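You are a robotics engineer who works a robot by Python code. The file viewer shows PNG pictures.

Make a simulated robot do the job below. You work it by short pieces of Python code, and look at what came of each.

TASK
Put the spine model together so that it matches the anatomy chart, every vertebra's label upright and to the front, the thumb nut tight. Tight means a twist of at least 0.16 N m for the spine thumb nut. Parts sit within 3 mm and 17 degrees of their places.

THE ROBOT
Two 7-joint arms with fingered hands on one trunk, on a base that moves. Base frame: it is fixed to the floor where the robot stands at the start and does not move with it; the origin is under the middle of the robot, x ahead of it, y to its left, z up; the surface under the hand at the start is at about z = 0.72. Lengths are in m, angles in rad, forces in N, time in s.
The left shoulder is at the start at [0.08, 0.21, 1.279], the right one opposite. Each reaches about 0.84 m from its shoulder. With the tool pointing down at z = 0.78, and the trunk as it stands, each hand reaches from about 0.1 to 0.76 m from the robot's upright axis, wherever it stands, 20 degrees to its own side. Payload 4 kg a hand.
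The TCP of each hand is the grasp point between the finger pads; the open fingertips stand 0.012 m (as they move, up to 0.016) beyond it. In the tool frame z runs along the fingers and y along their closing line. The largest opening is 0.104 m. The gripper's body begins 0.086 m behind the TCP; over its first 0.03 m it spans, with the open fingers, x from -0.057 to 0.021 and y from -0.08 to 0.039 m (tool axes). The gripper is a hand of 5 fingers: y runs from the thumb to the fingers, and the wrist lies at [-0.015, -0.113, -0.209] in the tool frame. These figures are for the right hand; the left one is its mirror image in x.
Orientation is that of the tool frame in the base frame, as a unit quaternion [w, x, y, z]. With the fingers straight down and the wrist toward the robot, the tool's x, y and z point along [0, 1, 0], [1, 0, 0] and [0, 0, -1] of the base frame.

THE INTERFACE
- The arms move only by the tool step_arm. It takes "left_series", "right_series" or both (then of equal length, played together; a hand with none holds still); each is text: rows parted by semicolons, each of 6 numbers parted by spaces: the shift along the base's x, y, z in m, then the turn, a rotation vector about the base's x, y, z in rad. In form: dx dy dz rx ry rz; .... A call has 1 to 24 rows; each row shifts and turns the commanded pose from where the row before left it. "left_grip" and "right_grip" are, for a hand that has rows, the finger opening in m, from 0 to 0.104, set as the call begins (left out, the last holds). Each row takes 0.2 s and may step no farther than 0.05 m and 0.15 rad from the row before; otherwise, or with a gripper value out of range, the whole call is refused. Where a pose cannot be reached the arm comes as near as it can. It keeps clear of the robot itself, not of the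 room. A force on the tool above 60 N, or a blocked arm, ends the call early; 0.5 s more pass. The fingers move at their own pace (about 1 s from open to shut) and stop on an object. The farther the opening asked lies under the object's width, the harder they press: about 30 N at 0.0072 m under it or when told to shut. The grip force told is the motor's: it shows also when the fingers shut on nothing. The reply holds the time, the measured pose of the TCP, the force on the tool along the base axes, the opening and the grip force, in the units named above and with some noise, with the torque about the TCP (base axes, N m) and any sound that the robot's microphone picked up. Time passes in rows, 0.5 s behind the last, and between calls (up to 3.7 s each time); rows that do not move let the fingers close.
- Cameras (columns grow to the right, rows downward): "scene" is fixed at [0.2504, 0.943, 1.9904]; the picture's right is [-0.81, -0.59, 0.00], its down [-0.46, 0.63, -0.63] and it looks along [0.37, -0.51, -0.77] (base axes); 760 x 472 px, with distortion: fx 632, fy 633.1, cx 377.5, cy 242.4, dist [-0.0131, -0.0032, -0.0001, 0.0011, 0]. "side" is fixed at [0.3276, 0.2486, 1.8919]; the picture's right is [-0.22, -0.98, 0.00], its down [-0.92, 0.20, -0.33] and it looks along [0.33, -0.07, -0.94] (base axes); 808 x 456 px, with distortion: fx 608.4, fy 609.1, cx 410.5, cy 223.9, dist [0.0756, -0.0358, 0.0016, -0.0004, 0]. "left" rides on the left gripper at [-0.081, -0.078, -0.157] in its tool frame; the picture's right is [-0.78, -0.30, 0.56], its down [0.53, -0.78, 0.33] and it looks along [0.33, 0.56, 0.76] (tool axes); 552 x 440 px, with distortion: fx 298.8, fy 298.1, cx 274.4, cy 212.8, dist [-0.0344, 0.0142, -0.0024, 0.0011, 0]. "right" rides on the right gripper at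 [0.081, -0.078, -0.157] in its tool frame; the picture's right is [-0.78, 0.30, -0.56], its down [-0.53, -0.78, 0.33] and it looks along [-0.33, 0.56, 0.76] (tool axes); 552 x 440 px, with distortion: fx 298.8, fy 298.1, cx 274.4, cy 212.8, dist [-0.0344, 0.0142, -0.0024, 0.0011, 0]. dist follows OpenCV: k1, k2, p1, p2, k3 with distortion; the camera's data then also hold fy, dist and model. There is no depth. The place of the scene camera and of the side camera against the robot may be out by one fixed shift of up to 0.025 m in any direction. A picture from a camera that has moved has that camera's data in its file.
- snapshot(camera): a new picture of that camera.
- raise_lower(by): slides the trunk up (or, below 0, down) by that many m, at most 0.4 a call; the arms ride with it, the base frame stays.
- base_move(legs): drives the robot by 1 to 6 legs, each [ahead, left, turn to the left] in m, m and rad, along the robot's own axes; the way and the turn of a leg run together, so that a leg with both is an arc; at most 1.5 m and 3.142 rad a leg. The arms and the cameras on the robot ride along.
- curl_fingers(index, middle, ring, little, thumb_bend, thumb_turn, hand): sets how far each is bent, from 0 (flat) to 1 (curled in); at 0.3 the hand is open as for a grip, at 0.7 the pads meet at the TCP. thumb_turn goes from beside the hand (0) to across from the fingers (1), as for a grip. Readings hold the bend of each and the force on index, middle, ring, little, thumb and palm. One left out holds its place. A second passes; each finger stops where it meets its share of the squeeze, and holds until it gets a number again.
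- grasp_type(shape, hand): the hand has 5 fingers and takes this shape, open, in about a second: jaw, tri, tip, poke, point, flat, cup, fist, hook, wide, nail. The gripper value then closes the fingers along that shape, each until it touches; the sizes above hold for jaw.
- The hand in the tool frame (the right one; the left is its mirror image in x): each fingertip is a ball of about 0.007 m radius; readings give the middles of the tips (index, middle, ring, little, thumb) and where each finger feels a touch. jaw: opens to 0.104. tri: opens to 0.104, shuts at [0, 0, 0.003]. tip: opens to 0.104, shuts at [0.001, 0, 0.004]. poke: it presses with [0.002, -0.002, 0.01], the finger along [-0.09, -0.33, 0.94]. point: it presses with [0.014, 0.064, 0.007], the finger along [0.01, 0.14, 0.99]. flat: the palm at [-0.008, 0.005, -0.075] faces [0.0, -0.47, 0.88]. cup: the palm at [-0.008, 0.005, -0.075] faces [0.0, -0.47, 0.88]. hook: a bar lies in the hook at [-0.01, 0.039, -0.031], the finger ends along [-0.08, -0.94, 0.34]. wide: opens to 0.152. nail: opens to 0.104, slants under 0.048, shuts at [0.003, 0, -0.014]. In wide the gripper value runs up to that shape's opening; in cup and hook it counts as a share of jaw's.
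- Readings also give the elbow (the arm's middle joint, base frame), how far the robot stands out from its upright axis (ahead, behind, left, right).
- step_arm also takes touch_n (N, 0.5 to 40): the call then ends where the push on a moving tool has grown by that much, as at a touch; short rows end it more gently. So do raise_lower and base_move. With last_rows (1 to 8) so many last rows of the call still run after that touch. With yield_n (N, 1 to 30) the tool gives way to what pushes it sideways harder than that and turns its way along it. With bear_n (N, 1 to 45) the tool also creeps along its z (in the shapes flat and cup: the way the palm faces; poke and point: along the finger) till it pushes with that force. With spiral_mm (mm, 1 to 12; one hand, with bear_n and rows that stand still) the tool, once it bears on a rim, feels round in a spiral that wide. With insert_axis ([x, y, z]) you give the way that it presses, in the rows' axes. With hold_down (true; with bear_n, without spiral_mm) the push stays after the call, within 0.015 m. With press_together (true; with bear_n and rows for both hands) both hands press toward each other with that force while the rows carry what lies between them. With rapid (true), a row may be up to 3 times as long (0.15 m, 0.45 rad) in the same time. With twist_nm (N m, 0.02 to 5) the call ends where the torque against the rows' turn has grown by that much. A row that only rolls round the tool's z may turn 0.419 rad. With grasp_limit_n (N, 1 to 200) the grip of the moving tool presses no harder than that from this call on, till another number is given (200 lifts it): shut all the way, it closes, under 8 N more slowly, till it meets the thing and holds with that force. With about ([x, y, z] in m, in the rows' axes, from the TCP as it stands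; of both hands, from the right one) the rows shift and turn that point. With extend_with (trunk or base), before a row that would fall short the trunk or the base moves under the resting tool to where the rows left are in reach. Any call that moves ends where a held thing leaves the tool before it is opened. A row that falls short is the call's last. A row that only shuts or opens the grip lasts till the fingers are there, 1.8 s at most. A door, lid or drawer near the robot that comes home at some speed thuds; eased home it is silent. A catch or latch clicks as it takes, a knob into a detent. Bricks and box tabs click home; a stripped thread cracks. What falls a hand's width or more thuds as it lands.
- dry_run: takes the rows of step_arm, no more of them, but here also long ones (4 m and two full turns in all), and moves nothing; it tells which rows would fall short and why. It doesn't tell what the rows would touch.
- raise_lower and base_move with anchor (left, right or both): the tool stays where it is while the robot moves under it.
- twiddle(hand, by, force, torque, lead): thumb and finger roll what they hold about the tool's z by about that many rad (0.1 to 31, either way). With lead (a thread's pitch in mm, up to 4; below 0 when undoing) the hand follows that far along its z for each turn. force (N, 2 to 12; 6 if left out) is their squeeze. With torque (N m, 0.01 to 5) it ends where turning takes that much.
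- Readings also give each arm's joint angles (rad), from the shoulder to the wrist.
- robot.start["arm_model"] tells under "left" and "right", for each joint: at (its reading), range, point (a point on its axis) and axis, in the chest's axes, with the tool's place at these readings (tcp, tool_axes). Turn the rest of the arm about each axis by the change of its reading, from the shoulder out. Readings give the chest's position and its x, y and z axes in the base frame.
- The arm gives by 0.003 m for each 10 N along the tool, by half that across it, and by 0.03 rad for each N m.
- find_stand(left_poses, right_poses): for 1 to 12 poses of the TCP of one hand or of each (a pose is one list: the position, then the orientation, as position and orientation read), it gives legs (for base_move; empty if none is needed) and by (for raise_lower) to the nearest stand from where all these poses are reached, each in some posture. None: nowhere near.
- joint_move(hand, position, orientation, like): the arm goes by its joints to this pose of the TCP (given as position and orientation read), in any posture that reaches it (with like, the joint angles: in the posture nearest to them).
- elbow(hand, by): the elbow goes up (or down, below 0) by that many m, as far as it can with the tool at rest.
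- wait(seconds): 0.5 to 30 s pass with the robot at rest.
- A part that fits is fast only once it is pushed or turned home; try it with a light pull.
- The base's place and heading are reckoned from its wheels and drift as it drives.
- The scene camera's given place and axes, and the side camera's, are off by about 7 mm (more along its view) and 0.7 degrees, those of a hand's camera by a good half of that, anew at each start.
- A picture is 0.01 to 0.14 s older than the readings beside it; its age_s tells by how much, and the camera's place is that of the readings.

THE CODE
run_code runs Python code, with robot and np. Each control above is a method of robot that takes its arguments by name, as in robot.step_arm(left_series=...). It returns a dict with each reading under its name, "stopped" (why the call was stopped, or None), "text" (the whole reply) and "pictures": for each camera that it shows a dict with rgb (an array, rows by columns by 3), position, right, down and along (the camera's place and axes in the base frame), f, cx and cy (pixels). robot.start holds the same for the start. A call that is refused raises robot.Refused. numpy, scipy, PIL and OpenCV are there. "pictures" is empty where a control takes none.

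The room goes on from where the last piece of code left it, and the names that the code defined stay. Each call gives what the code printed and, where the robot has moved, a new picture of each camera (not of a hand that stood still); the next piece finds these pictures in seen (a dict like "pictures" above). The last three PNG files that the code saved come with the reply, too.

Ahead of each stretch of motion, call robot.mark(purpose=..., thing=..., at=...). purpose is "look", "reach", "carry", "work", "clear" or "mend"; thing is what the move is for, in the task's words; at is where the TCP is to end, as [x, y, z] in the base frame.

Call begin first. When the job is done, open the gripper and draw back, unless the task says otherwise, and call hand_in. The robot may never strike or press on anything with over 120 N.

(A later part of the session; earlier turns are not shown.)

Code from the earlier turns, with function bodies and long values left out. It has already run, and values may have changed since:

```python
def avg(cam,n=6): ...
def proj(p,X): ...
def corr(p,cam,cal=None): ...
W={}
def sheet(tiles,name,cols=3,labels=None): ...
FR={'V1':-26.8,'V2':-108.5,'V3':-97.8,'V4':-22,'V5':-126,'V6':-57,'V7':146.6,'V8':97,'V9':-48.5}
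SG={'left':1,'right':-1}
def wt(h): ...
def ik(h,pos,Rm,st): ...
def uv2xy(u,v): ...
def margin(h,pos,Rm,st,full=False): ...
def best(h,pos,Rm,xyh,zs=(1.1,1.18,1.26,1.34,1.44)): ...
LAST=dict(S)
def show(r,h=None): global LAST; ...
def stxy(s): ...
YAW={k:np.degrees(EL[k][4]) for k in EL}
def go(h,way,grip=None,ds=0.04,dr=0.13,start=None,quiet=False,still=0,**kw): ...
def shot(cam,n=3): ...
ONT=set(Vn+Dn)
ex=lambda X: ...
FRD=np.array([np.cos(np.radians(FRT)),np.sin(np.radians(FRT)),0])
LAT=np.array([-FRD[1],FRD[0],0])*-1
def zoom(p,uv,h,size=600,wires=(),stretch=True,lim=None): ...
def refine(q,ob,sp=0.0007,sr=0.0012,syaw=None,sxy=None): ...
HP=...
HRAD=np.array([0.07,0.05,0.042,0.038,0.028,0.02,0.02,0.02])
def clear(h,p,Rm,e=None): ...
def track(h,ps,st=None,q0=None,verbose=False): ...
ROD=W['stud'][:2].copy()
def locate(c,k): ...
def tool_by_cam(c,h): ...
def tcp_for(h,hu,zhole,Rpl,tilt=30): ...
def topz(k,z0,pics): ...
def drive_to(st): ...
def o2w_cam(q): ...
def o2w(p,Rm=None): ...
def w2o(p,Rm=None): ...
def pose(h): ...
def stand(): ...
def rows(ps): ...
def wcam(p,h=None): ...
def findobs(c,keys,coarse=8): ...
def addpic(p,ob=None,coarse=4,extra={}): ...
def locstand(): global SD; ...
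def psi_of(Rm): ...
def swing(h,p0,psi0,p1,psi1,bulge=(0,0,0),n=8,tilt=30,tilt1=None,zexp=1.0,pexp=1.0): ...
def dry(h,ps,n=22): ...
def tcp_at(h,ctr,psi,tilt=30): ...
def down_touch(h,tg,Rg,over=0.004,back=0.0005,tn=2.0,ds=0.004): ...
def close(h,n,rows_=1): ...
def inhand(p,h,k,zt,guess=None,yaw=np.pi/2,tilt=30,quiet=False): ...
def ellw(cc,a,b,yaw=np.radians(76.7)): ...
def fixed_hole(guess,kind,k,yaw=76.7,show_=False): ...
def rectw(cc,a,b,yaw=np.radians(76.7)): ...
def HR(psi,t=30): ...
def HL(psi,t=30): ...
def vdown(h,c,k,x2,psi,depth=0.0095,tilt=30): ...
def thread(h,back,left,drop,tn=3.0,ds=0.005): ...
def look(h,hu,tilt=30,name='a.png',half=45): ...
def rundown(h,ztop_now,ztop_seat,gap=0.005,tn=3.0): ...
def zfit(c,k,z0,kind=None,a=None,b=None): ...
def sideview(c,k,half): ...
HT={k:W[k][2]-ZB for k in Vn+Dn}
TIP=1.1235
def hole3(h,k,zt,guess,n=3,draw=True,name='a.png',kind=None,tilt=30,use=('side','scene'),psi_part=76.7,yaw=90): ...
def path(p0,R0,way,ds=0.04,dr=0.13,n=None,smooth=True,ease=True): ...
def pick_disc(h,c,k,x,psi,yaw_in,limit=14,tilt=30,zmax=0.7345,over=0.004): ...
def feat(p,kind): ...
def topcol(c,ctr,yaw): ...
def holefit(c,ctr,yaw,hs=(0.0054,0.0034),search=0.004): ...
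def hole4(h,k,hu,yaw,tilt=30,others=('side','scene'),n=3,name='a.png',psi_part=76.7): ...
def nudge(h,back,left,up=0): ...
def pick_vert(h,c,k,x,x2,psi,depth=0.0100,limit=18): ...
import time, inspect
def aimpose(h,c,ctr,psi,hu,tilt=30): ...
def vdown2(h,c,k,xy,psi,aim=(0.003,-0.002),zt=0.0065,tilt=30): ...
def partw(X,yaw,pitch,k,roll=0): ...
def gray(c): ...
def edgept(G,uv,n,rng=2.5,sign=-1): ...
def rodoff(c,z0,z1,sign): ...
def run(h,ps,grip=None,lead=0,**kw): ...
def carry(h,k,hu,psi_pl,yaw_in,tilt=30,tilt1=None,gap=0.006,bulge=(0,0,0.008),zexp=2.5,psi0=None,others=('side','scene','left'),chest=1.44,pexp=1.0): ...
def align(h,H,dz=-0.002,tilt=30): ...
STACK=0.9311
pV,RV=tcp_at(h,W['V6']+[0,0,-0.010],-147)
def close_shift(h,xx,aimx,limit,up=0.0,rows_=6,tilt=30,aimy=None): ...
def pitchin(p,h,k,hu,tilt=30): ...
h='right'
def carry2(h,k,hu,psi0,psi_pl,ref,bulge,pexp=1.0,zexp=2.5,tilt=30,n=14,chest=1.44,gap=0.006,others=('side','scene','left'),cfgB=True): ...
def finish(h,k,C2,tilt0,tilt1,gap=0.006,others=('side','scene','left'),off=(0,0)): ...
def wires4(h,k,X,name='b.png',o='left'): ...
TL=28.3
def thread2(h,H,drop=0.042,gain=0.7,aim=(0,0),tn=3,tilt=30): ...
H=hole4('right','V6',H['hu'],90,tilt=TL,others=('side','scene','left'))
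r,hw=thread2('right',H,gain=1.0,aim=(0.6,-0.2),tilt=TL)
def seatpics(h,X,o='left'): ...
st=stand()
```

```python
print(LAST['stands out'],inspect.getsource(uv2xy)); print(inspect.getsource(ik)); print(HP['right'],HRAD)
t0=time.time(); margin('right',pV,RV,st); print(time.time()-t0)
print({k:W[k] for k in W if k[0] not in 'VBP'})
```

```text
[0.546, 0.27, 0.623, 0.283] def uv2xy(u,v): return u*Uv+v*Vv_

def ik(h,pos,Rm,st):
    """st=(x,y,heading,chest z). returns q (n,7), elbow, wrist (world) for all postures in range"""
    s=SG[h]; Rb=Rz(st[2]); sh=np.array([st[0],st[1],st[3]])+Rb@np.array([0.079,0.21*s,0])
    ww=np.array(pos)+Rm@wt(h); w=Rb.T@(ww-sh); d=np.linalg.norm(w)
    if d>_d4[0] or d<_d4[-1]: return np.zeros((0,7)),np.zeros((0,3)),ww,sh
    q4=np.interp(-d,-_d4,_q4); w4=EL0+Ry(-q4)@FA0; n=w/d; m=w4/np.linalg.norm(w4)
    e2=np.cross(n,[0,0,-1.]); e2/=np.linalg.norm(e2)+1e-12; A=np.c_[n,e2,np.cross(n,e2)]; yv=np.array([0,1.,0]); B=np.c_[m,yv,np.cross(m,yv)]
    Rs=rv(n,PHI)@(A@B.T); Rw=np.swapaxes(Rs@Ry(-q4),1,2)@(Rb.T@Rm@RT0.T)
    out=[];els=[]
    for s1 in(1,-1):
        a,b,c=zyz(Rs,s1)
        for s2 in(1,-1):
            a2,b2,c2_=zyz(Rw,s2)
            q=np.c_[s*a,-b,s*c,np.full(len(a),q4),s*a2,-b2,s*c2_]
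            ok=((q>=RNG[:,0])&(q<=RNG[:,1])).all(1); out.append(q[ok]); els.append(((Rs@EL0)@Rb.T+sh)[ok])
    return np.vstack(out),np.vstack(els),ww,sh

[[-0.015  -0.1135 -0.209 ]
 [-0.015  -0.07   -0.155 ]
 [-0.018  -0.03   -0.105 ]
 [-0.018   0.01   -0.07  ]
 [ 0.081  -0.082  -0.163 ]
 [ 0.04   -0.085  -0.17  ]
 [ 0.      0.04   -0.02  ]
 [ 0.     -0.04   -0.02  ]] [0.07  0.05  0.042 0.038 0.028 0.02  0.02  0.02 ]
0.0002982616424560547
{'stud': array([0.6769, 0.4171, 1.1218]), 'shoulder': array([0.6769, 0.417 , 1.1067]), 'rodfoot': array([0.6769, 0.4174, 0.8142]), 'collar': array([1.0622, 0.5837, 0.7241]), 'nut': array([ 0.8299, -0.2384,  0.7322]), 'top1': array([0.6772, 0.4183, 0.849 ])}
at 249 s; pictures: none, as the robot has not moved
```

```python
import itertools
STK={'B3':0.9667,'V9':0.9912,'V5':1.0205,'V3':1.048,'V2':1.0757,'V4':1.1016}
opts={}
def addopt(name,h,ctr,psi,psi_pl,tilt=28): opts[name]=(h,tcp_at(h,ctr,psi,tilt),psi_pl,tilt,psi)
for k in ['V9','V5','V3','V2','V4']:
    ctr=W[k]+[0,0,-0.01]
    addopt(k+' rA','right',ctr,FR[k]+90,-103.3); addopt(k+' rB','right',ctr,FR[k]-90,76.7); addopt(k+' lB','left',ctr,FR[k]+90,-103.3); addopt(k+' lA','left',ctr,FR[k]-90,76.7)
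for k in ['B3','P1','P2','P3','P4']:
    for hh in('left','right'):
        for s in(90,-90): addopt('%s %s%+d'%(k,hh[0],s),hh,np.r_[W[k][:2],0.729],YAW[k]+s,-13.3)
def mg(h,pR,xyh,zs):
    w=pR[0]+pR[1]@wt(h)
    if np.hypot(w[0]-xyh[0],w[1]-xyh[1])<0.27: return -1,0
    return best(h,*pR,xyh,zs)
grid=[(u,v,hd) for u in(-0.05,0,0.05,0.1,0.15,0.2) for v in np.arange(0,0.66,0.05) for hd in(-45,-30,-13.3,0,15,30,45,60) if not(u>0.03 and v>0.48)]
PK={};PLc={}
t0=time.time()
for s in grid:
    xyh=stxy(s)
    for n,(hh,pR,ppl,tl,_) in opts.items(): PK[s,n]=mg(hh,pR,xyh,(1.15,1.2,1.26,1.34))[0]
    for hh in('left','right'):
        for ppl in(-103.3,76.7,-13.3,166.7): PLc[s,hh,ppl]=mg(hh,tcp_at(hh,np.r_[ROD,1.135],ppl,28),xyh,(1.36,1.44))[0]
print(time.time()-t0,len(grid))
for n,(hh,pR,ppl,tl,psi) in opts.items():
    sc=sorted([(min(PK[s,n],PLc[s,hh,ppl]),s) for s in grid],reverse=True); good=[s for m,s in sc if m>0.3]
    print(n,'psi %.0f'%psi,'best %.2f'%sc[0][0],np.round(sc[0][1],2),'n good',len(good),'| best pick alone %.2f'%max(PK[s,n] for s in grid), '| main %.2f'%PK[(0.2,np.arange(0,0.66,0.05)[7],-13.3),n])
```

```text
35.41326904296875 544
V9 rA psi 42 best 0.71 [ 0.05  0.3  60.  ] n good 90 | best pick alone 1.16 | main 0.90
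V9 rB psi -138 best 0.59 [-0.05  0.4  45.  ] n good 117 | best pick alone 1.06 | main 0.26
V9 lB psi 42 best 0.53 [  0.05   0.45 -30.  ] n good 21 | best pick alone 1.14 | main -1.00
V9 lA psi -138 best 0.54 [  0.05   0.3  -30.  ] n good 95 | best pick alone 0.67 | main 0.48
V5 rA psi -36 best 0.28 [ 0.15  0.2  45.  ] n good 0 | best pick alone 1.10 | main -1.00
V5 rB psi -216 best -1.00 [ 0.2   0.45 60.  ] n good 0 | best pick alone -1.00 | main -1.00
V5 lB psi -36 best 0.02 [  0.2    0.15 -45.  ] n good 0 | best pick alone 0.76 | main -1.00
V5 lA psi -216 best -1.00 [ 0.2   0.45 60.  ] n good 0 | best pick alone -1.00 | main -1.00
V3 rA psi -8 best 0.72 [ 0.1   0.35 60.  ] n good 77 | best pick alone 1.16 | main 1.09
V3 rB psi -188 best -1.00 [ 0.2   0.45 60.  ] n good 0 | best pick alone -1.00 | main -1.00
V3 lB psi -8 best 0.70 [  0.2    0.45 -13.3 ] n good 59 | best pick alone 1.15 | main 1.11
V3 lA psi -188 best 0.32 [  0.15   0.1  -45.  ] n good 5 | best pick alone 0.36 | main -1.00
V2 rA psi -18 best 0.88 [-0.05  0.5  30.  ] n good 105 | best pick alone 1.16 | main 1.07
V2 rB psi -198 best -1.00 [ 0.2   0.45 60.  ] n good 0 | best pick alone -1.00 | main -1.00
V2 lB psi -18 best 0.70 [  0.2    0.45 -13.3 ] n good 71 | best pick alone 1.15 | main 1.05
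V2 lA psi -198 best 0.60 [  0.2   0.  -45. ] n good 20 | best pick alone 0.60 | main 0.07
V4 rA psi 68 best 0.29 [ 0.2  0.2 60. ] n good 0 | best pick alone 0.67 | main -1.00
V4 rB psi -112 best 0.96 [ 0.15  0.35 15.  ] n good 181 | best pick alone 1.15 | main 0.50
V4 lB psi 68 best 0.33 [  0.15   0.25 -30.  ] n good 3 | best pick alone 1.10 | main -1.00
V4 lA psi -112 best 0.23 [  0.2    0.15 -45.  ] n good 0 | best pick alone 0.26 | main -1.00
B3 l+90 psi 36 best 0.39 [  0.2   0.2 -45. ] n good 5 | best pick alone 1.09 | main -1.00
B3 l-90 psi -144 best -1.00 [ 0.2   0.45 60.  ] n good 0 | best pick alone -1.00 | main -1.00
B3 r+90 psi 36 best 0.50 [ 0.2  0.  45. ] n good 5 | best pick alone 0.50 | main -1.00
B3 r-90 psi -144 best 0.53 [ 0.2   0.05 60.  ] n good 29 | best pick alone 0.73 | main -1.00
P1 l+90 psi 92 best -1.00 [ 0.2   0.45 60.  ] n good 0 | best pick alone -1.00 | main -1.00
P1 l-90 psi -88 best -1.00 [ 0.2   0.45 60.  ] n good 0 | best pick alone -1.00 | main -1.00
P1 r+90 psi 92 best -1.00 [ 0.2   0.45 60.  ] n good 0 | best pick alone -1.00 | main -1.00
P1 r-90 psi -88 best 0.30 [ 0.    0.65 60.  ] n good 1 | best pick alone 0.44 | main -1.00
P2 l+90 psi 109 best -1.00 [ 0.2   0.45 60.  ] n good 0 | best pick alone -1.00 | main -1.00
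P2 l-90 psi -71 best -1.00 [ 0.2   0.45 60.  ] n good 0 | best pick alone -1.00 | main -1.00
P2 r+90 psi 109 best -1.00 [ 0.2   0.45 60.  ] n good 0 | best pick alone -1.00 | main -1.00
P2 r-90 psi -71 best 0.54 [ 0.    0.65 60.  ] n good 4 | best pick alone 0.96 | main -1.00
P3 l+90 psi 63 best 0.54 [0.2 0.  0. ] n good 22 | best pick alone 1.12 | main -1.00
P3 l-90 psi -117 best -1.00 [ 0.2   0.45 60.  ] n good 0 | best pick alone -1.00 | main -1.00
P3 r+90 psi 63 best 0.47 [ 0.2  0.1 45. ] n good 9 | best pick alone 0.47 | main -1.00
P3 r-90 psi -117 best -1.00 [ 0.2   0.45 60.  ] n good 0 | best pick alone -1.00 | main -1.00
P4 l+90 psi 8 best 0.85 [ 0.2  0.1 15. ] n good 167 | best pick alone 1.16 | main 1.04
P4 l-90 psi -172 best 0.18 [  0.2    0.15 -45.  ] n good 0 | best pick alone 0.22 | main -1.00
P4 r+90 psi 8 best 1.03 [ 0.15  0.   60.  ] n good 223 | best pick alone 1.15 | main 1.04
P4 r-90 psi -172 best -1.00 [ 0.2   0.45 60.  ] n good 0 | best pick alone -1.00 | main -1.00
at 249 s; pictures: none, as the robot has not moved
```

```python
pr0=shot('right',3); cr_=wcam(pr0); cl_=wcam(shot('left',4)); cl_,_=refine(cl_,findobs(cl_,ONT,3)); cs_=corr(avg('side',6),'side'); cc_=corr(avg('scene',6),'scene')
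p,Rm=pose('right'); L=[]
for t_ in(10,15,20):
    d=np.array([np.sin(np.radians(t_)),0,-np.cos(np.radians(t_))]); L.append(p+(np.array([0.0,-0.003,0.004])+d*np.linspace(0,0.125,26)[:,None])@Rm.T)
C=p+Rm@[0.01,0,-0.06]
sheet([zoom(cl_,proj(cl_,C)[0]+[0,25],70,wires=L),zoom(cc_,proj(cc_,C)[0],45,wires=L),zoom(cs_,proj(cs_,C)[0],50,wires=L),zoom(cr_,(320,180),170,wires=L)],'a.png',2)
```

```text
at 249 s; pictures: a.png
```

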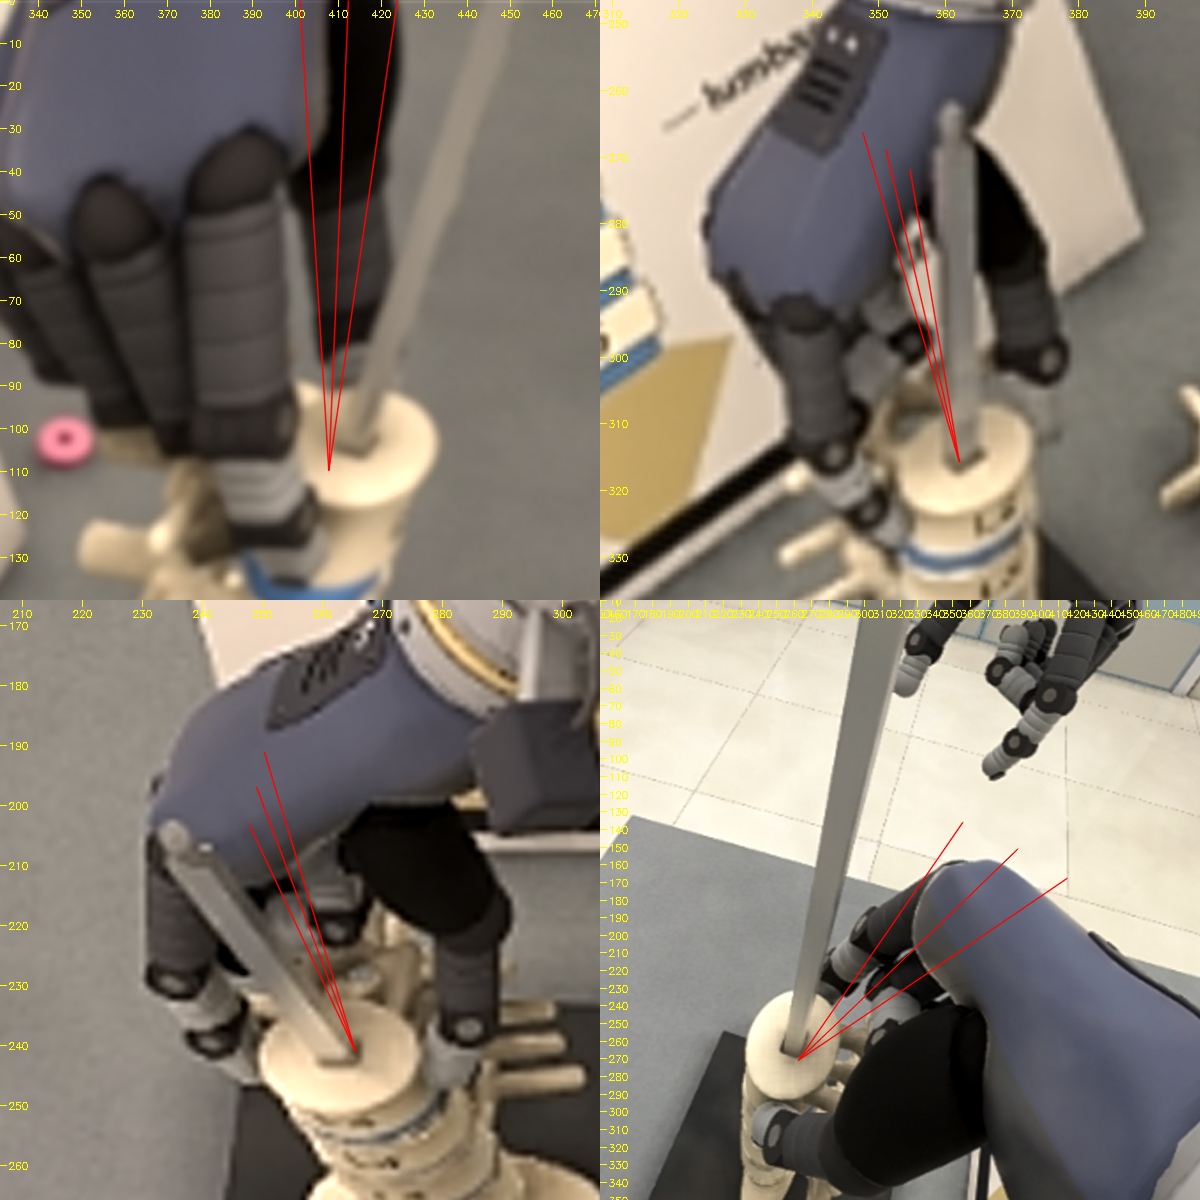

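```python
opts={}
TIL={'V9':(22,30),'V5':(22,30),'V3':(20,30),'V2':(15,28),'V4':(10,28)}
for k in TIL:
    for tl in TIL[k]:
        ctr=W[k]+[0,0,-0.01]
        for nm,hh,s,ppl in(('rA','right',90,-103.3),('rB','right',-90,76.7),('lB','left',90,-103.3),('lA','left',-90,76.7)): opts[k,nm,tl]=(hh,tcp_at(hh,ctr,FR[k]+s,tl),(ppl,),tl,FR[k]+s)
for k in ['B3','P1','P2','P3','P4']:
    for hh in('left','right'):
        for s in(90,-90,0,180):
            tl=22 if k[0]=='B' else 10
            opts[k,'%s%+d'%(hh[0],s),tl]=(hh,tcp_at(hh,np.r_[W[k][:2],0.728],YAW[k]+s,tl),(-13.3,166.7) if abs(s)==90 else (76.7,-103.3),22 if k[0]=='B' else 20,YAW[k]+s)
for n in list(opts):
    cl=clear(opts[n][0],*opts[n][1])
    if cl[0]<0.035 or cl[1]<0.02: print('drop',n,cl.round(3)); del opts[n]
grid=[(u,v,hd) for u in(0,0.05,0.1,0.15,0.2,0.24) for v in (0.05,0.1,0.15,0.2,0.25,0.3,0.37,0.42,0.47) for hd in(-45,-30,-13.3,0,15,30,45,60)]
PK={};PLc={}; t0=time.time()
for s in grid:
    xyh=stxy(s)
    for n,(hh,pR,ppl,tl,_) in opts.items():
        PK[s,n]=mg(hh,pR,xyh,(1.15,1.2,1.26,1.34))[0]
        if PK[s,n]>0.1:
            for a in ppl:
                if (s,hh,a,tl) not in PLc: PLc[s,hh,a,tl]=mg(hh,tcp_at(hh,np.r_[ROD,1.135],a,tl),xyh,(1.36,1.44))[0]
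print(time.time()-t0)
def sc(s,n):
    hh,pR,ppl,tl,_=opts[n]
    return min(PK[s,n],max(PLc.get((s,hh,a,tl),-1) for a in ppl))
parts=['B3','V9','V5','V3','V2','V4','P1','P2','P3','P4']
BST={(s,k):max((sc(s,n),n[1:]) for n in opts if n[0]==k) for s in grid for k in parts}
def line(s): return str(s)+' '+' '.join('%s:%.2f%s%d'%(k,BST[s,k][0],*BST[s,k][1]) for k in parts if BST[s,k][0]>0.15)
print(line((0.2,0.37,-13.3)))
for s in sorted(grid,key=lambda s:-sum(min(BST[s,k][0],0.4) for k in parts if BST[s,k][0]>0.2))[:16]: print(line(s))
for k in('V5','P1','P2'):
    print(k)
    for s in sorted(grid,key=lambda s:-BST[s,k][0])[:5]: print('  ',line(s))
```

```text
drop ('V3', 'rB', 20) [0.227 0.006 0.012]
drop ('V3', 'rB', 30) [ 0.2   -0.008  0.01 ]
drop ('V2', 'rB', 15) [0.121 0.003 0.012]
drop ('V2', 'rB', 28) [ 0.108 -0.011  0.01 ]
drop ('V2', 'lB', 28) [0.014 0.043 0.01 ]
drop ('V4', 'lA', 10) [0.305 0.002 0.011]
drop ('P1', 'l+90', 10) [ 0.205 -0.037  0.012]
drop ('P2', 'l+90', 10) [ 0.227 -0.029  0.012]
drop ('P2', 'l+0', 10) [ 0.157 -0.024  0.012]
drop ('P2', 'r+90', 10) [0.26  0.01  0.012]
drop ('P2', 'r+0', 10) [ 0.154 -0.037  0.012]
drop ('P3', 'r-90', 10) [ 0.29  -0.008  0.012]
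drop ('P4', 'l+90', 10) [0.208 0.008 0.012]
drop ('P4', 'l-90', 10) [ 0.273 -0.012  0.012]
drop ('P4', 'l+0', 10) [ 0.165 -0.008  0.012]
drop ('P4', 'l+180', 10) [0.264 0.02  0.012]
drop ('P4', 'r-90', 10) [ 0.245 -0.068  0.012]
drop ('P4', 'r+180', 10) [0.265 0.014 0.012]
60.418004512786865
(0.2, 0.37, -13.3) B3:0.58r+022 V9:0.42rB22 V3:0.69lB20 V2:0.75lB15 V4:0.68rB10 P1:0.53l+010 P3:0.89r+010 P4:0.68r+9010
(0.2, 0.37, -13.3) B3:0.58r+022 V9:0.42rB22 V3:0.69lB20 V2:0.75lB15 V4:0.68rB10 P1:0.53l+010 P3:0.89r+010 P4:0.68r+9010
(0.2, 0.3, 60) B3:0.51r+022 V9:0.40rB22 V3:0.38rA20 V2:0.51rA15 V4:0.51rB28 P1:0.35r+010 P3:0.56r+010 P4:0.56r+010
(0.15, 0.42, 60) V9:0.40rA22 V3:0.45rA20 V2:0.45rA15 V4:0.42rB10 P1:0.45r+010 P2:0.32r-9010 P3:0.45r+010 P4:0.45r+010
(0.24, 0.3, -13.3) B3:0.82r+022 V9:0.33rB22 V3:0.60lB20 V2:0.56lB15 V4:0.36rB28 P1:0.48l+010 P3:0.84r+010 P4:0.67r+9010
(0.2, 0.37, 0) B3:0.79r+022 V9:0.43rB22 V3:0.65lB20 V2:0.73lB15 V4:0.88rB10 P1:0.22l+010 P3:0.99r+010 P4:0.67r+010
(0.24, 0.3, 0) B3:1.01r+022 V9:0.36rB22 V3:0.60lB20 V2:0.68lB15 V4:0.69rB10 P1:0.20l+010 P3:1.02r+010 P4:0.54r+9010
(0.2, 0.3, -13.3) B3:0.65r+022 V9:0.34rB22 V3:0.61lB20 V2:0.66lB15 V4:0.51rB10 P1:0.21l+010 P3:0.68r+010 P4:0.72r+9010
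(0.24, 0.2, 60) B3:0.59r+022 V9:0.42rB30 V5:0.24rA22 V3:0.33rA20 V2:0.37rA15 V4:0.58rB10 P3:0.60r+010 P4:0.60r+010
(0.15, 0.2, 45) B3:0.91r+022 V9:0.46rB22 V5:0.29rA22 V3:0.30rA20 V2:0.29rA15 V4:0.89rB28 P3:0.91r+010 P4:0.90r+010
(0.15, 0.25, 30) B3:0.97r+022 V9:0.47rB22 V5:0.29rA22 V3:0.30rA20 V2:0.28rA15 V4:0.92rB28 P3:0.99r+010 P4:0.91r+010
(0.1, 0.47, 60) V9:0.46rA22 V3:0.46rA20 V2:0.50rA15 V4:0.36rB10 P1:0.47r+010 P2:0.24r-9010 P3:0.24r+010 P4:0.47r+010
(0.24, 0.42, -30) B3:0.33r+022 V3:0.43lB30 V2:0.31lB15 V4:0.56rB28 P1:0.33l+010 P2:0.26l-9010 P3:0.77r+010 P4:0.60r+010
(0.2, 0.15, 60) B3:0.71r+022 V9:0.48rB22 V5:0.26rA22 V3:0.27rA20 V2:0.29rA15 V4:0.73rB10 P3:0.71r+010 P4:0.71r+010
(0.05, 0.2, 60) B3:0.42r+022 V9:0.51rA22 V3:0.50rA20 V2:0.48rA28 V4:0.61rB28 P3:0.60r+010 P4:0.73r+9010
(0.05, 0.25, 45) B3:0.42r+022 V9:0.49rA22 V3:0.47rA20 V2:0.46rA28 V4:0.82rB28 P3:0.80r+010 P4:0.80r+010
(0.1, 0.2, 60) B3:0.58r+022 V9:0.47rA22 V3:0.48rA20 V2:0.46rA15 V4:0.59rB10 P3:0.57r+010 P4:0.64r+9010
V5
   (0.15, 0.2, 45) B3:0.91r+022 V9:0.46rB22 V5:0.29rA22 V3:0.30rA20 V2:0.29rA15 V4:0.89rB28 P3:0.91r+010 P4:0.90r+010
   (0.15, 0.25, 30) B3:0.97r+022 V9:0.47rB22 V5:0.29rA22 V3:0.30rA20 V2:0.28rA15 V4:0.92rB28 P3:0.99r+010 P4:0.91r+010
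   (0.2, 0.15, 60) B3:0.71r+022 V9:0.48rB22 V5:0.26rA22 V3:0.27rA20 V2:0.29rA15 V4:0.73rB10 P3:0.71r+010 P4:0.71r+010
   (0.2, 0.2, 45) B3:0.92r+022 V9:0.50rB22 V5:0.24rA22 V3:0.26rA20 V2:0.27rA15 V4:0.84rB10 P3:0.93r+010 P4:0.76r+010
   (0.24, 0.2, 60) B3:0.59r+022 V9:0.42rB30 V5:0.24rA22 V3:0.33rA20 V2:0.37rA15 V4:0.58rB10 P3:0.60r+010 P4:0.60r+010
P1
   (0.24, 0.47, -13.3) B3:0.58r+022 V3:0.74lB30 V2:0.72lB15 V4:0.86rB10 P1:0.79l+010 P2:0.17l-9010 P3:0.96r+010 P4:0.82r+010
   (0.2, 0.47, -13.3) B3:0.31r+022 V3:0.78lB20 V2:0.85lB15 V4:0.79rB10 P1:0.79l+010 P3:0.84r+010 P4:0.82r+010
   (0.24, 0.42, -13.3) B3:0.71r+022 V3:0.77lB20 V2:0.73lB15 V4:0.85rB10 P1:0.77l+010 P3:0.97r+010 P4:0.71r+010
   (0.24, 0.47, 0) B3:0.74r+022 V3:0.69lB20 V2:0.86lB15 V4:0.84rB28 P1:0.76l+010 P3:0.79r+010 P4:0.79r+010
   (0.24, 0.37, -13.3) B3:0.80r+022 V3:0.72lB20 V2:0.68lB15 V4:0.68rB10 P1:0.72l+010 P3:0.98r+010 P4:0.61r+010
P2
   (0.24, 0.37, 60) B3:0.51r-9022 V4:0.43rB28 P1:0.33r+010 P2:0.47r-9010 P3:0.33r+010 P4:0.53r+9010
   (0.24, 0.47, 45) B3:0.46r-9022 V2:0.53lB15 V4:0.41rB28 P1:0.31r+010 P2:0.46r-9010 P3:0.31r+010 P4:0.46r+9010
   (0.24, 0.42, 60) B3:0.28r-9022 V4:0.40rB28 P1:0.29r+010 P2:0.43r-9010 P3:0.29r+010 P4:0.43r+9010
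   (0.2, 0.47, 45) B3:0.30r+022 V2:0.26lB15 V4:0.41rB28 P1:0.41r+010 P2:0.42r-9010 P3:0.41r+010 P4:0.42r+9010
   (0.2, 0.42, 60) B3:0.15r-9022 V4:0.39rB28 P1:0.41r+010 P2:0.40r-9010 P3:0.41r+010 P4:0.41r+010
at 249 s; pictures: none, as the robot has not moved
```

```python
STACK=0.9565; h='right'; st=stand(); TL=22
p0,R0=pose(h); pB,RB=tcp_at(h,np.r_[W['B3'][:2],0.7295],YAW['B3'],TL); ph=pB+[0,0,0.028]
for z in (1.15,1.2,1.25,1.29): print(z,margin(h,pB,RB,(*st[:3],z),True))
zc=1.2; dz=st[3]-zc
def exitB(p0,R0,t=28): return [(p0+[0,0,0.016]-FRD*0.003,R0),(p0+[0,0,0.032]-FRD*0.022,R0),(p0+[0,0,0.038]-FRD*0.032-LAT*0.03,R0),(p0+[0,0,0.038]-FRD*0.026-LAT*0.085,HR(71,t))]
w0=exitB(p0,R0); way=w0+swing(h,w0[-1][0],71,ph+[0,0,dz],YAW['B3'],n=10,tilt=28,tilt1=TL,bulge=(-0.10,0,0),pexp=1.2)
ps=path(p0,R0,way,0.04,0.13); tr=track(h,ps[1:],verbose=True); print(len(ps),tr); print(dry(h,ps))
print(track(h,[(pB+[0,0,z],RB) for z in(0.028,0)],(*st[:3],zc),tr[1]))
```

```text
1.15 (np.float64(0.5383647672926223), array([ 0.7105,  1.2071, -1.8421,  0.7884,  0.9134, -0.5041,  1.4124]), array([ 0.4566, -0.1407,  1.0483]))
1.2 (np.float64(0.3471938418313264), array([ 0.6162,  1.1264, -1.8979,  0.5972,  0.9737, -0.3746,  1.3885]), array([ 0.4729, -0.1186,  1.0768]))
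1.25 (np.float64(0.03725716480076996), array([ 0.4568,  1.0092, -1.8368,  0.2873,  1.26  , -0.2469,  1.0718]), array([ 0.4916, -0.0787,  1.0947]))
1.29 -1
[0.687 0.416 0.961] [-0.21  0.97 -0.93  0.91  1.48 -1.35 -0.55] [0.55 0.08 1.11] [0.022 0.132 0.239]
[0.697 0.407 0.976] [-0.2   1.01 -0.92  0.9   1.49 -1.39 -0.55] [0.55 0.08 1.12] [0.027 0.127 0.254]
[0.702 0.378 0.987] [-0.13  1.01 -0.92  0.95  1.5  -1.44 -0.56] [0.55 0.06 1.12] [0.024 0.122 0.264]
[0.693 0.344 0.987] [ 0.02  0.95 -0.97  1.11  1.49 -1.44 -0.49] [0.53 0.02 1.1 ] [0.033 0.131 0.265]
[0.681 0.316 0.98 ] [ 0.16  0.84 -0.97  1.28  1.39 -1.44 -0.4 ] [0.5  0.   1.08] [0.054 0.148 0.258]
[0.673 0.294 0.97 ] [ 0.28  0.74 -0.98  1.41  1.29 -1.43 -0.32] [ 0.47 -0.01  1.06] [0.077 0.159 0.249]
[0.672 0.273 0.961] [ 0.37  0.64 -0.97  1.5   1.19 -1.42 -0.27] [ 0.44 -0.01  1.04] [0.101 0.154 0.239]
[0.676 0.252 0.952] [ 0.45  0.56 -0.95  1.55  1.1  -1.41 -0.24] [ 0.41 -0.01  1.03] [0.127 0.144 0.23 ]
[0.685 0.23  0.943] [ 0.5   0.49 -0.91  1.58  1.01 -1.4  -0.22] [ 0.39 -0.    1.02] [0.156 0.131 0.221]
[0.696 0.206 0.935] [ 0.53  0.43 -0.84  1.6   0.93 -1.38 -0.2 ] [0.38 0.01 1.01] [0.187 0.117 0.213]
[0.709 0.18  0.927] [ 0.61  0.41 -0.87  1.59  0.89 -1.33 -0.16] [0.37 0.01 1.01] [0.221 0.1   0.205]
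[0.723 0.152 0.919] [ 0.67  0.4  -0.88  1.58  0.85 -1.27 -0.12] [0.36 0.01 1.01] [0.256 0.081 0.197]
[0.739 0.122 0.911] [ 0.7   0.4  -0.87  1.55  0.81 -1.22 -0.07] [0.36 0.   1.01] [0.277 0.074 0.19 ]
[0.755 0.091 0.904] [ 0.72  0.41 -0.84  1.5   0.76 -1.16 -0.02] [0.36 0.   1.01] [0.296 0.083 0.182]
[0.771 0.058 0.896] [ 0.71  0.43 -0.8   1.45  0.71 -1.11  0.04] [ 0.36 -0.    1.01] [0.317 0.107 0.175]
[0.787 0.025 0.889] [ 0.7   0.45 -0.75  1.39  0.66 -1.05  0.11] [ 0.36 -0.    1.01] [0.341 0.138 0.168]
[ 0.803 -0.01   0.882] [ 0.67  0.48 -0.7   1.31  0.6  -0.99  0.19] [ 0.37 -0.01  1.01] [0.367 0.171 0.161]
[ 0.818 -0.044  0.875] [ 0.63  0.52 -0.65  1.22  0.54 -0.93  0.28] [ 0.38 -0.01  1.02] [0.394 0.191 0.154]
[ 0.832 -0.079  0.868] [ 0.59  0.57 -0.59  1.12  0.47 -0.88  0.38] [ 0.4  -0.02  1.03] [0.424 0.2   0.147]
[ 0.846 -0.114  0.861] [ 0.55  0.62 -0.54  1.    0.39 -0.82  0.49] [ 0.41 -0.02  1.03] [0.438 0.209 0.14 ]
[ 0.86  -0.149  0.854] [ 0.51  0.69 -0.49  0.86  0.3  -0.76  0.61] [ 0.43 -0.03  1.05] [0.442 0.223 0.133]
[ 0.867 -0.17   0.85 ] [ 0.48  0.74 -0.47  0.76  0.25 -0.72  0.69] [ 0.44 -0.03  1.05] [0.442 0.234 0.129]
[ 0.871 -0.178  0.848] [ 0.46  0.77 -0.45  0.71  0.22 -0.7   0.72] [ 0.45 -0.03  1.06] [0.442 0.239 0.127]
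24 ('margin 0.57 jump 0.17', array([ 0.46,  0.77, -0.45,  0.71,  0.22, -0.7 ,  0.72]), 'rod,chart,table', array([0.022, 0.074, 0.127]))
every row is in reach
('margin 0.56 jump 0.12', array([ 0.43,  0.78, -0.44,  0.6 ,  0.23, -0.6 ,  0.71]), 'rod,chart,table', array([0.438, 0.238, 0.012]))
at 249 s; pictures: scene, side
```

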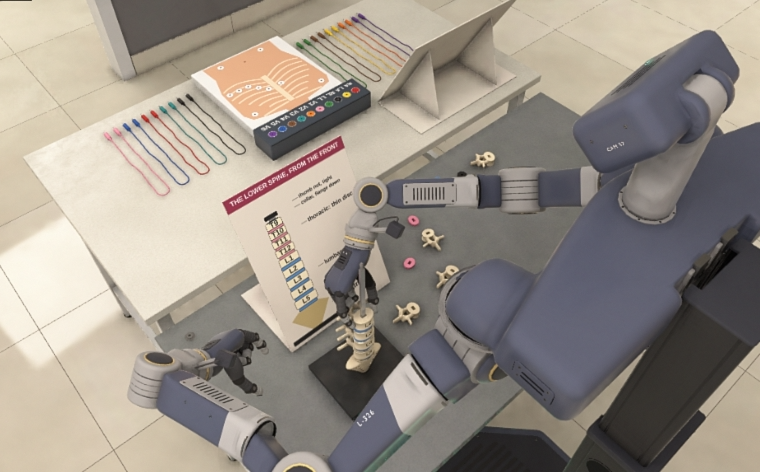

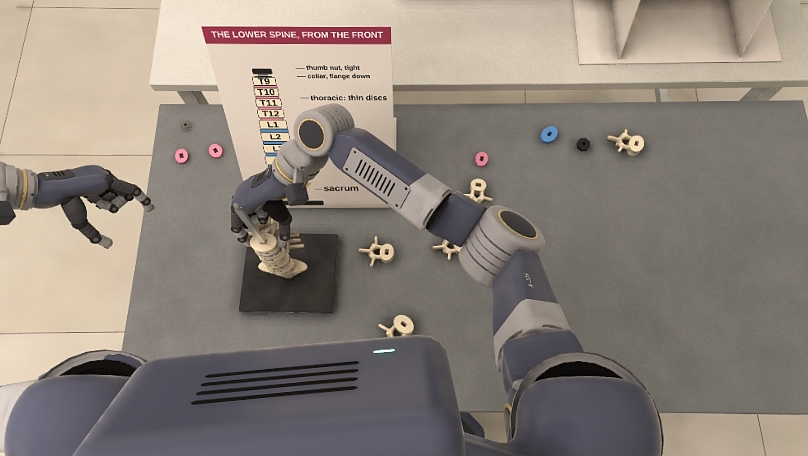

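```python
robot.mark(purpose='clear',thing='vertebra L2',at=[float(v) for v in ps[5][0]])
r=run(h,ps[:6],grip=0.057,lead=2)
if not r['stopped']:
    robot.mark(purpose='reach',thing='thick blue disc',at=[float(v) for v in pB])
    r=run(h,ps[5:])
    if not r['stopped']:
        r=robot.raise_lower(by=float(ph[2]-pose(h)[0][2])); show(r,h)
        p_=shot(h,3); print(addpic(p_).keys()); c=locstand(); x,x2=locate(c,'B3')
        ps0=shot('side',5); pc0=shot('scene',5); topz('V6',STACK,[ps0,pc0])
        sheet([zoom(c,proj(c,W['B3'])[0],60),zoom(corr(pc0,'scene'),proj(corr(pc0,'scene'),np.r_[ROD,0.90])[0],38)],'a.png',2)
```

```text
t 252.1 stopped: None | base [0.2741, 0.3197, -0.216] chest z 1.2873
  right [0.6824, 0.318, 0.9805] [-0.235, 0.195, 0.951, 0.051] F [0.7, 0.2, -1.0] T [0.0, 0.0, 0.01] w 0.0581 g 0.1 ff [0.0, 0.0, 0.1, 0.0, 0.0, 0.0] q [0.182, 0.848, -1.002, 1.304, 1.412, -1.428, -0.394]
t 256.7 stopped: None | base [0.2741, 0.3197, -0.216] chest z 1.2878
  right [0.874, -0.1745, 0.8492] [-0.058, 0.932, 0.309, 0.18] F [1.1, 0.1, 0.0] T [-0.01, 0.01, 0.01] w 0.0581 g 0.1 ff [0.1, 0.0, 0.0, 0.0, 0.0, 0.1] q [0.552, 0.789, -0.677, 0.745, 0.314, -0.698, 0.812]
t 258.4 stopped: None | base [0.2741, 0.3197, -0.216] chest z 1.1989
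  right [0.8728, -0.1747, 0.7623] [-0.059, 0.932, 0.309, 0.181] F [-0.7, 0.3, 0.2] T [0.02, 0.0, 0.0] w 0.0581 g 0.0 ff [0.1, 0.0, 0.1, 0.0, 0.0, 0.0] q [0.562, 0.794, -0.707, 0.749, 0.326, -0.698, 0.824]
dict_keys(['B3'])
drift [-0.0005 -0.0024 -0.0058] last pic [-0.0001 -0.0002  0.0001 -0.0002  0.0001 -0.0001] ['B3'] rms 0.53
B3 hole (0.8698 -0.1752) 10.9 x 6.5 yaw -54.3 | ell (0.8693 -0.1742) 43.8 x 31.1 yaw -56.7 map [ 0.8697 -0.1753  0.7284]
side (0.6772 0.4171) 43.3 x 32.1 yaw 75.2 0.14
scene (0.6765 0.4173) 43.3 x 32.6 yaw 74.7 0.17
top [0.6769 0.4171 0.9563] [array([0.06, 0.2 ]), array([-0.14, -0.11])]
at 258 s; pictures: scene, right, left, side, a.png
```

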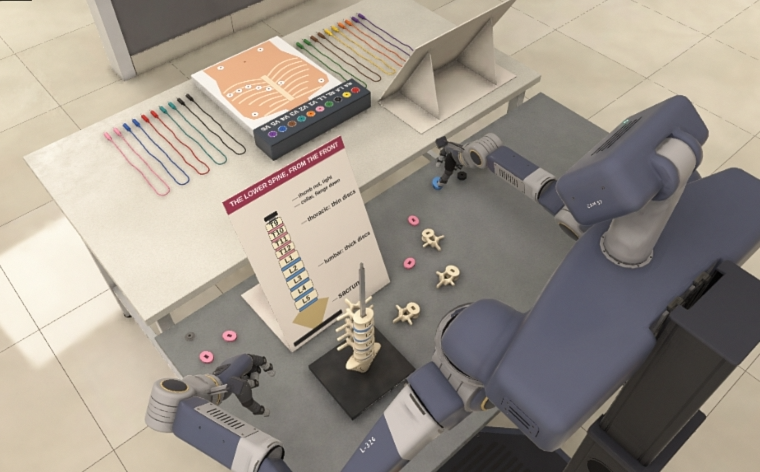

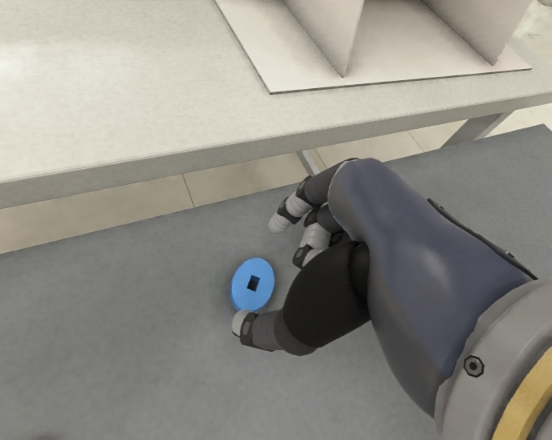

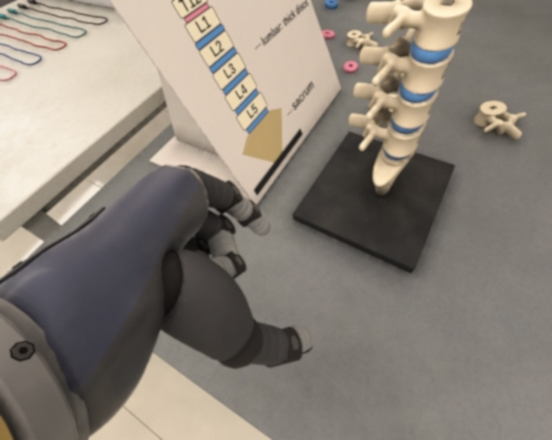

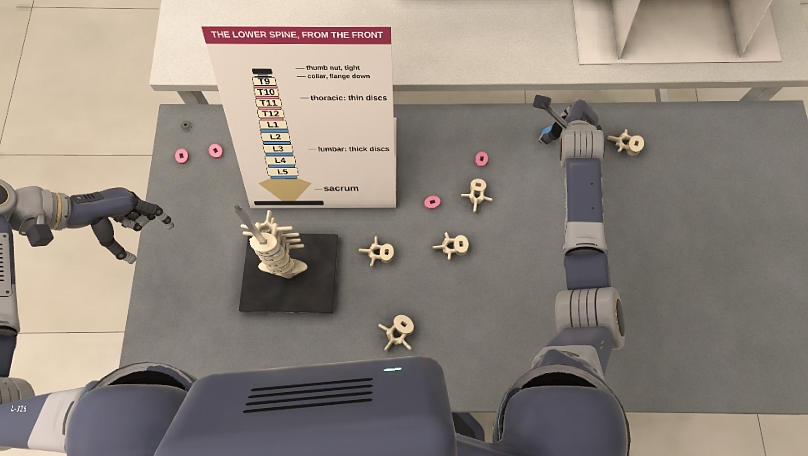

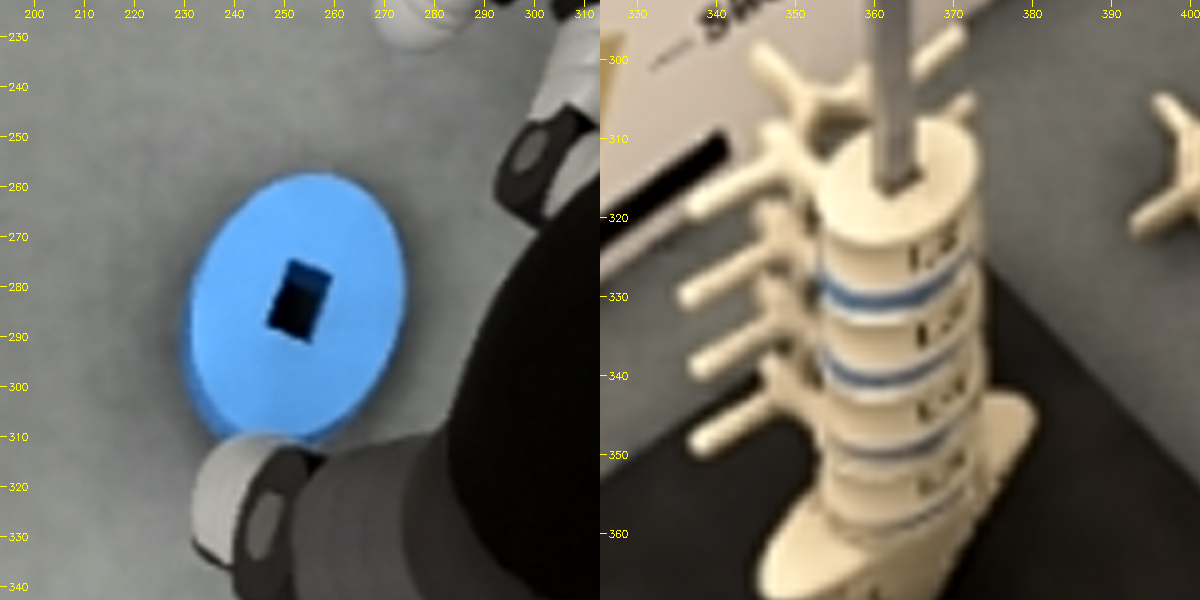

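```python
STACK=0.9563
def ddown(h,c,k,xy,psi,yaw_in,tilt,aim=(0.0018,-0.003),ztcp=0.7315,tn=2.0):
    tg,Rg=aimpose(h,c,[xy[0],xy[1],W[k][2]],psi,[aim[0]*SG[h],aim[1],W[k][2]-ztcp],tilt)
    r=down_touch(h,tg,Rg,over=0.004,tn=tn); print('target',tg,'at',pose(h)[0])
    pa_=shot(h,3); zt=W[k][2]-(r[h+'_position'][2]-0.0003); x,x2=inhand(pa_,h,k,zt,yaw=np.radians(yaw_in),tilt=tilt); sheet([zoom(pa_,(270,275),55)],'a.png',1)
    return r,pa_,x,x2,zt
r,pa_,x,x2,zt=ddown('right',c,'B3',x,-54.3,90,22)
```

```text
t 261.5 stopped: None | base [0.2741, 0.3197, -0.216] chest z 1.1989
  right [0.8741, -0.1758, 0.7328] [-0.059, 0.934, 0.302, 0.181] F [0.1, -0.2, 0.0] T [0.0, -0.02, -0.01] w 0.0581 g 0.0 ff [0.1, 0.0, 0.0, 0.1, 0.0, 0.1] q [0.517, 0.799, -0.691, 0.625, 0.323, -0.599, 0.836]
   a touch in row 9; it went on from row 10 
target [ 0.8704 -0.1786  0.7316] at [ 0.8701 -0.1793  0.7328]
in hand: hole (-0.0017 -0.0034) 10.8 x 6.4 yaw 90.4 | ell (-0.0018 -0.0048) 44.3 x 30.8 yaw 88.1 (42.5 x 30.1)
at 262 s; pictures: scene, right, side, a.png
```

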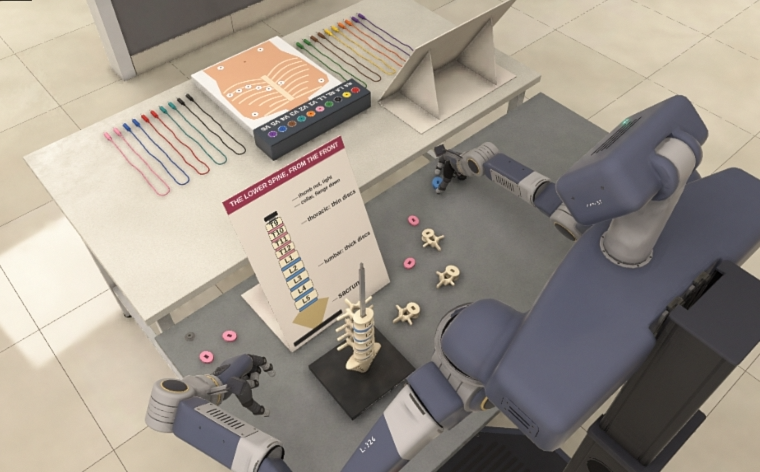

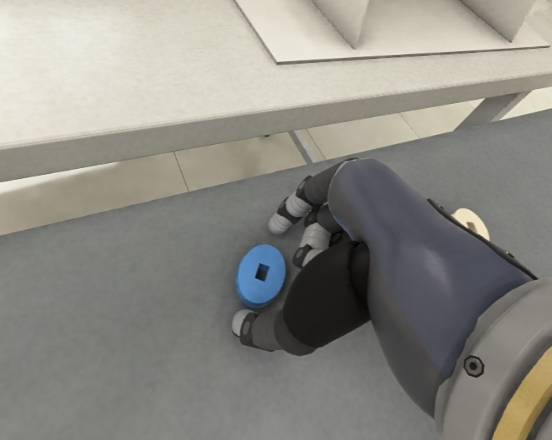

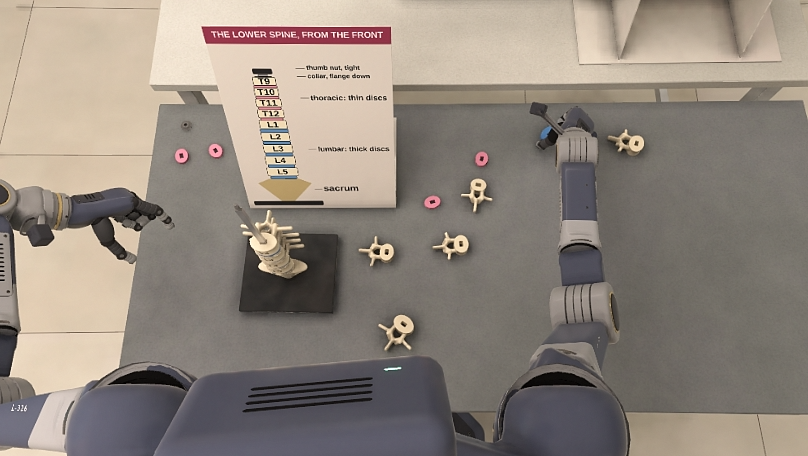

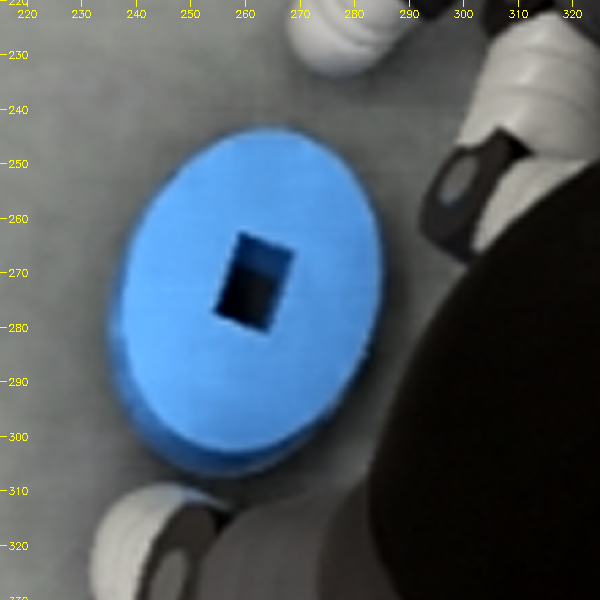

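```python
h='right'; k='B3'; TL=22
r=close(h,7.5,6); pb_=shot(h,3); x,x2=inhand(pb_,h,k,zt,tilt=TL); hu=np.r_[x[:2],zt]
if abs(hu[0]+0.0018)<0.0012 and abs(np.degrees(x[4])-90)<4:
    robot.mark(purpose='carry',thing='thick blue disc',at=[float(v) for v in tcp_for(h,hu,STACK+HT[k],HR(76.7,TL),TL)])
    r=robot.raise_lower(by=0.02); show(r,h); pc2=shot(h,3); x,x2=inhand(pc2,h,k,zt,tilt=TL); hu=np.r_[x[:2],zt]
    sheet([zoom(pb_,(270,275),55),zoom(pc2,(270,275),55)],'a.png',2)
pa,Ra=pose(h); pa=pa+[0,0,1.44-LAST['chest position'][2]]; pb=tcp_for(h,hu,TIP+0.006+HT[k],HR(76.7,TL),TL)
for bx in(-0.05,-0.1):
    way2=swing(h,pa,psi_of(Ra),pb,76.7,n=10,zexp=2.5,bulge=(bx,0,0.008),tilt=TL); ps2=path(pa,Ra,way2,0.04,0.13); print(len(ps2),track(h,ps2[1:],(*stand()[:3],1.44)))
```

```text
t 264.0 stopped: None | base [0.2741, 0.3197, -0.216] chest z 1.1989
  right [0.8741, -0.1758, 0.7328] [-0.059, 0.934, 0.302, 0.181] F [0.1, 0.0, -0.3] T [0.0, 0.01, 0.0] w 0.0387 g 7.0 ff [6.7, 0.0, 0.0, 0.0, 6.9, 0.1] q [0.517, 0.799, -0.691, 0.625, 0.323, -0.597, 0.836]
   right_touch [[-0.0001, 0.0205, 0.0027], None, None, None, [-0.0001, -0.0225, 0.0029]]
in hand: hole (-0.0016 -0.0017) 10.9 x 6.4 yaw 91.3 | ell (-0.0018 -0.0029) 43.2 x 31.2 yaw 87.1 (42.5 x 30.1)
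t 265.0 stopped: None | base [0.2741, 0.3197, -0.216] chest z 1.2184
  right [0.8748, -0.1754, 0.7528] [-0.059, 0.934, 0.302, 0.181] F [0.2, 0.4, -0.2] T [-0.01, 0.02, -0.01] w 0.0387 g 7.4 ff [6.6, 0.1, 0.0, 0.1, 6.8, 0.1] q [0.518, 0.798, -0.689, 0.627, 0.323, -0.599, 0.833]
   right_touch [[0.0002, 0.021, 0.0041], None, None, None, [0.0004, -0.0235, 0.003]]
in hand: hole (-0.0016 -0.0018) 10.8 x 6.3 yaw 91.3 | ell (-0.0018 -0.0028) 43.0 x 31.3 yaw 87.1 (42.5 x 30.1)
23 ('margin 0.55 jump 0.15', array([-0.27,  0.9 , -0.72,  1.1 ,  1.21, -1.46, -0.46]), 'rod,chart,table', array([0.033, 0.093, 0.259]))
23 ('margin 0.62 jump 0.18', array([-0.2 ,  0.95, -0.88,  1.1 ,  1.32, -1.39, -0.44]), 'rod,chart,table', array([0.025, 0.134, 0.259]))
at 265 s; pictures: scene, right, left, side, a.png
```

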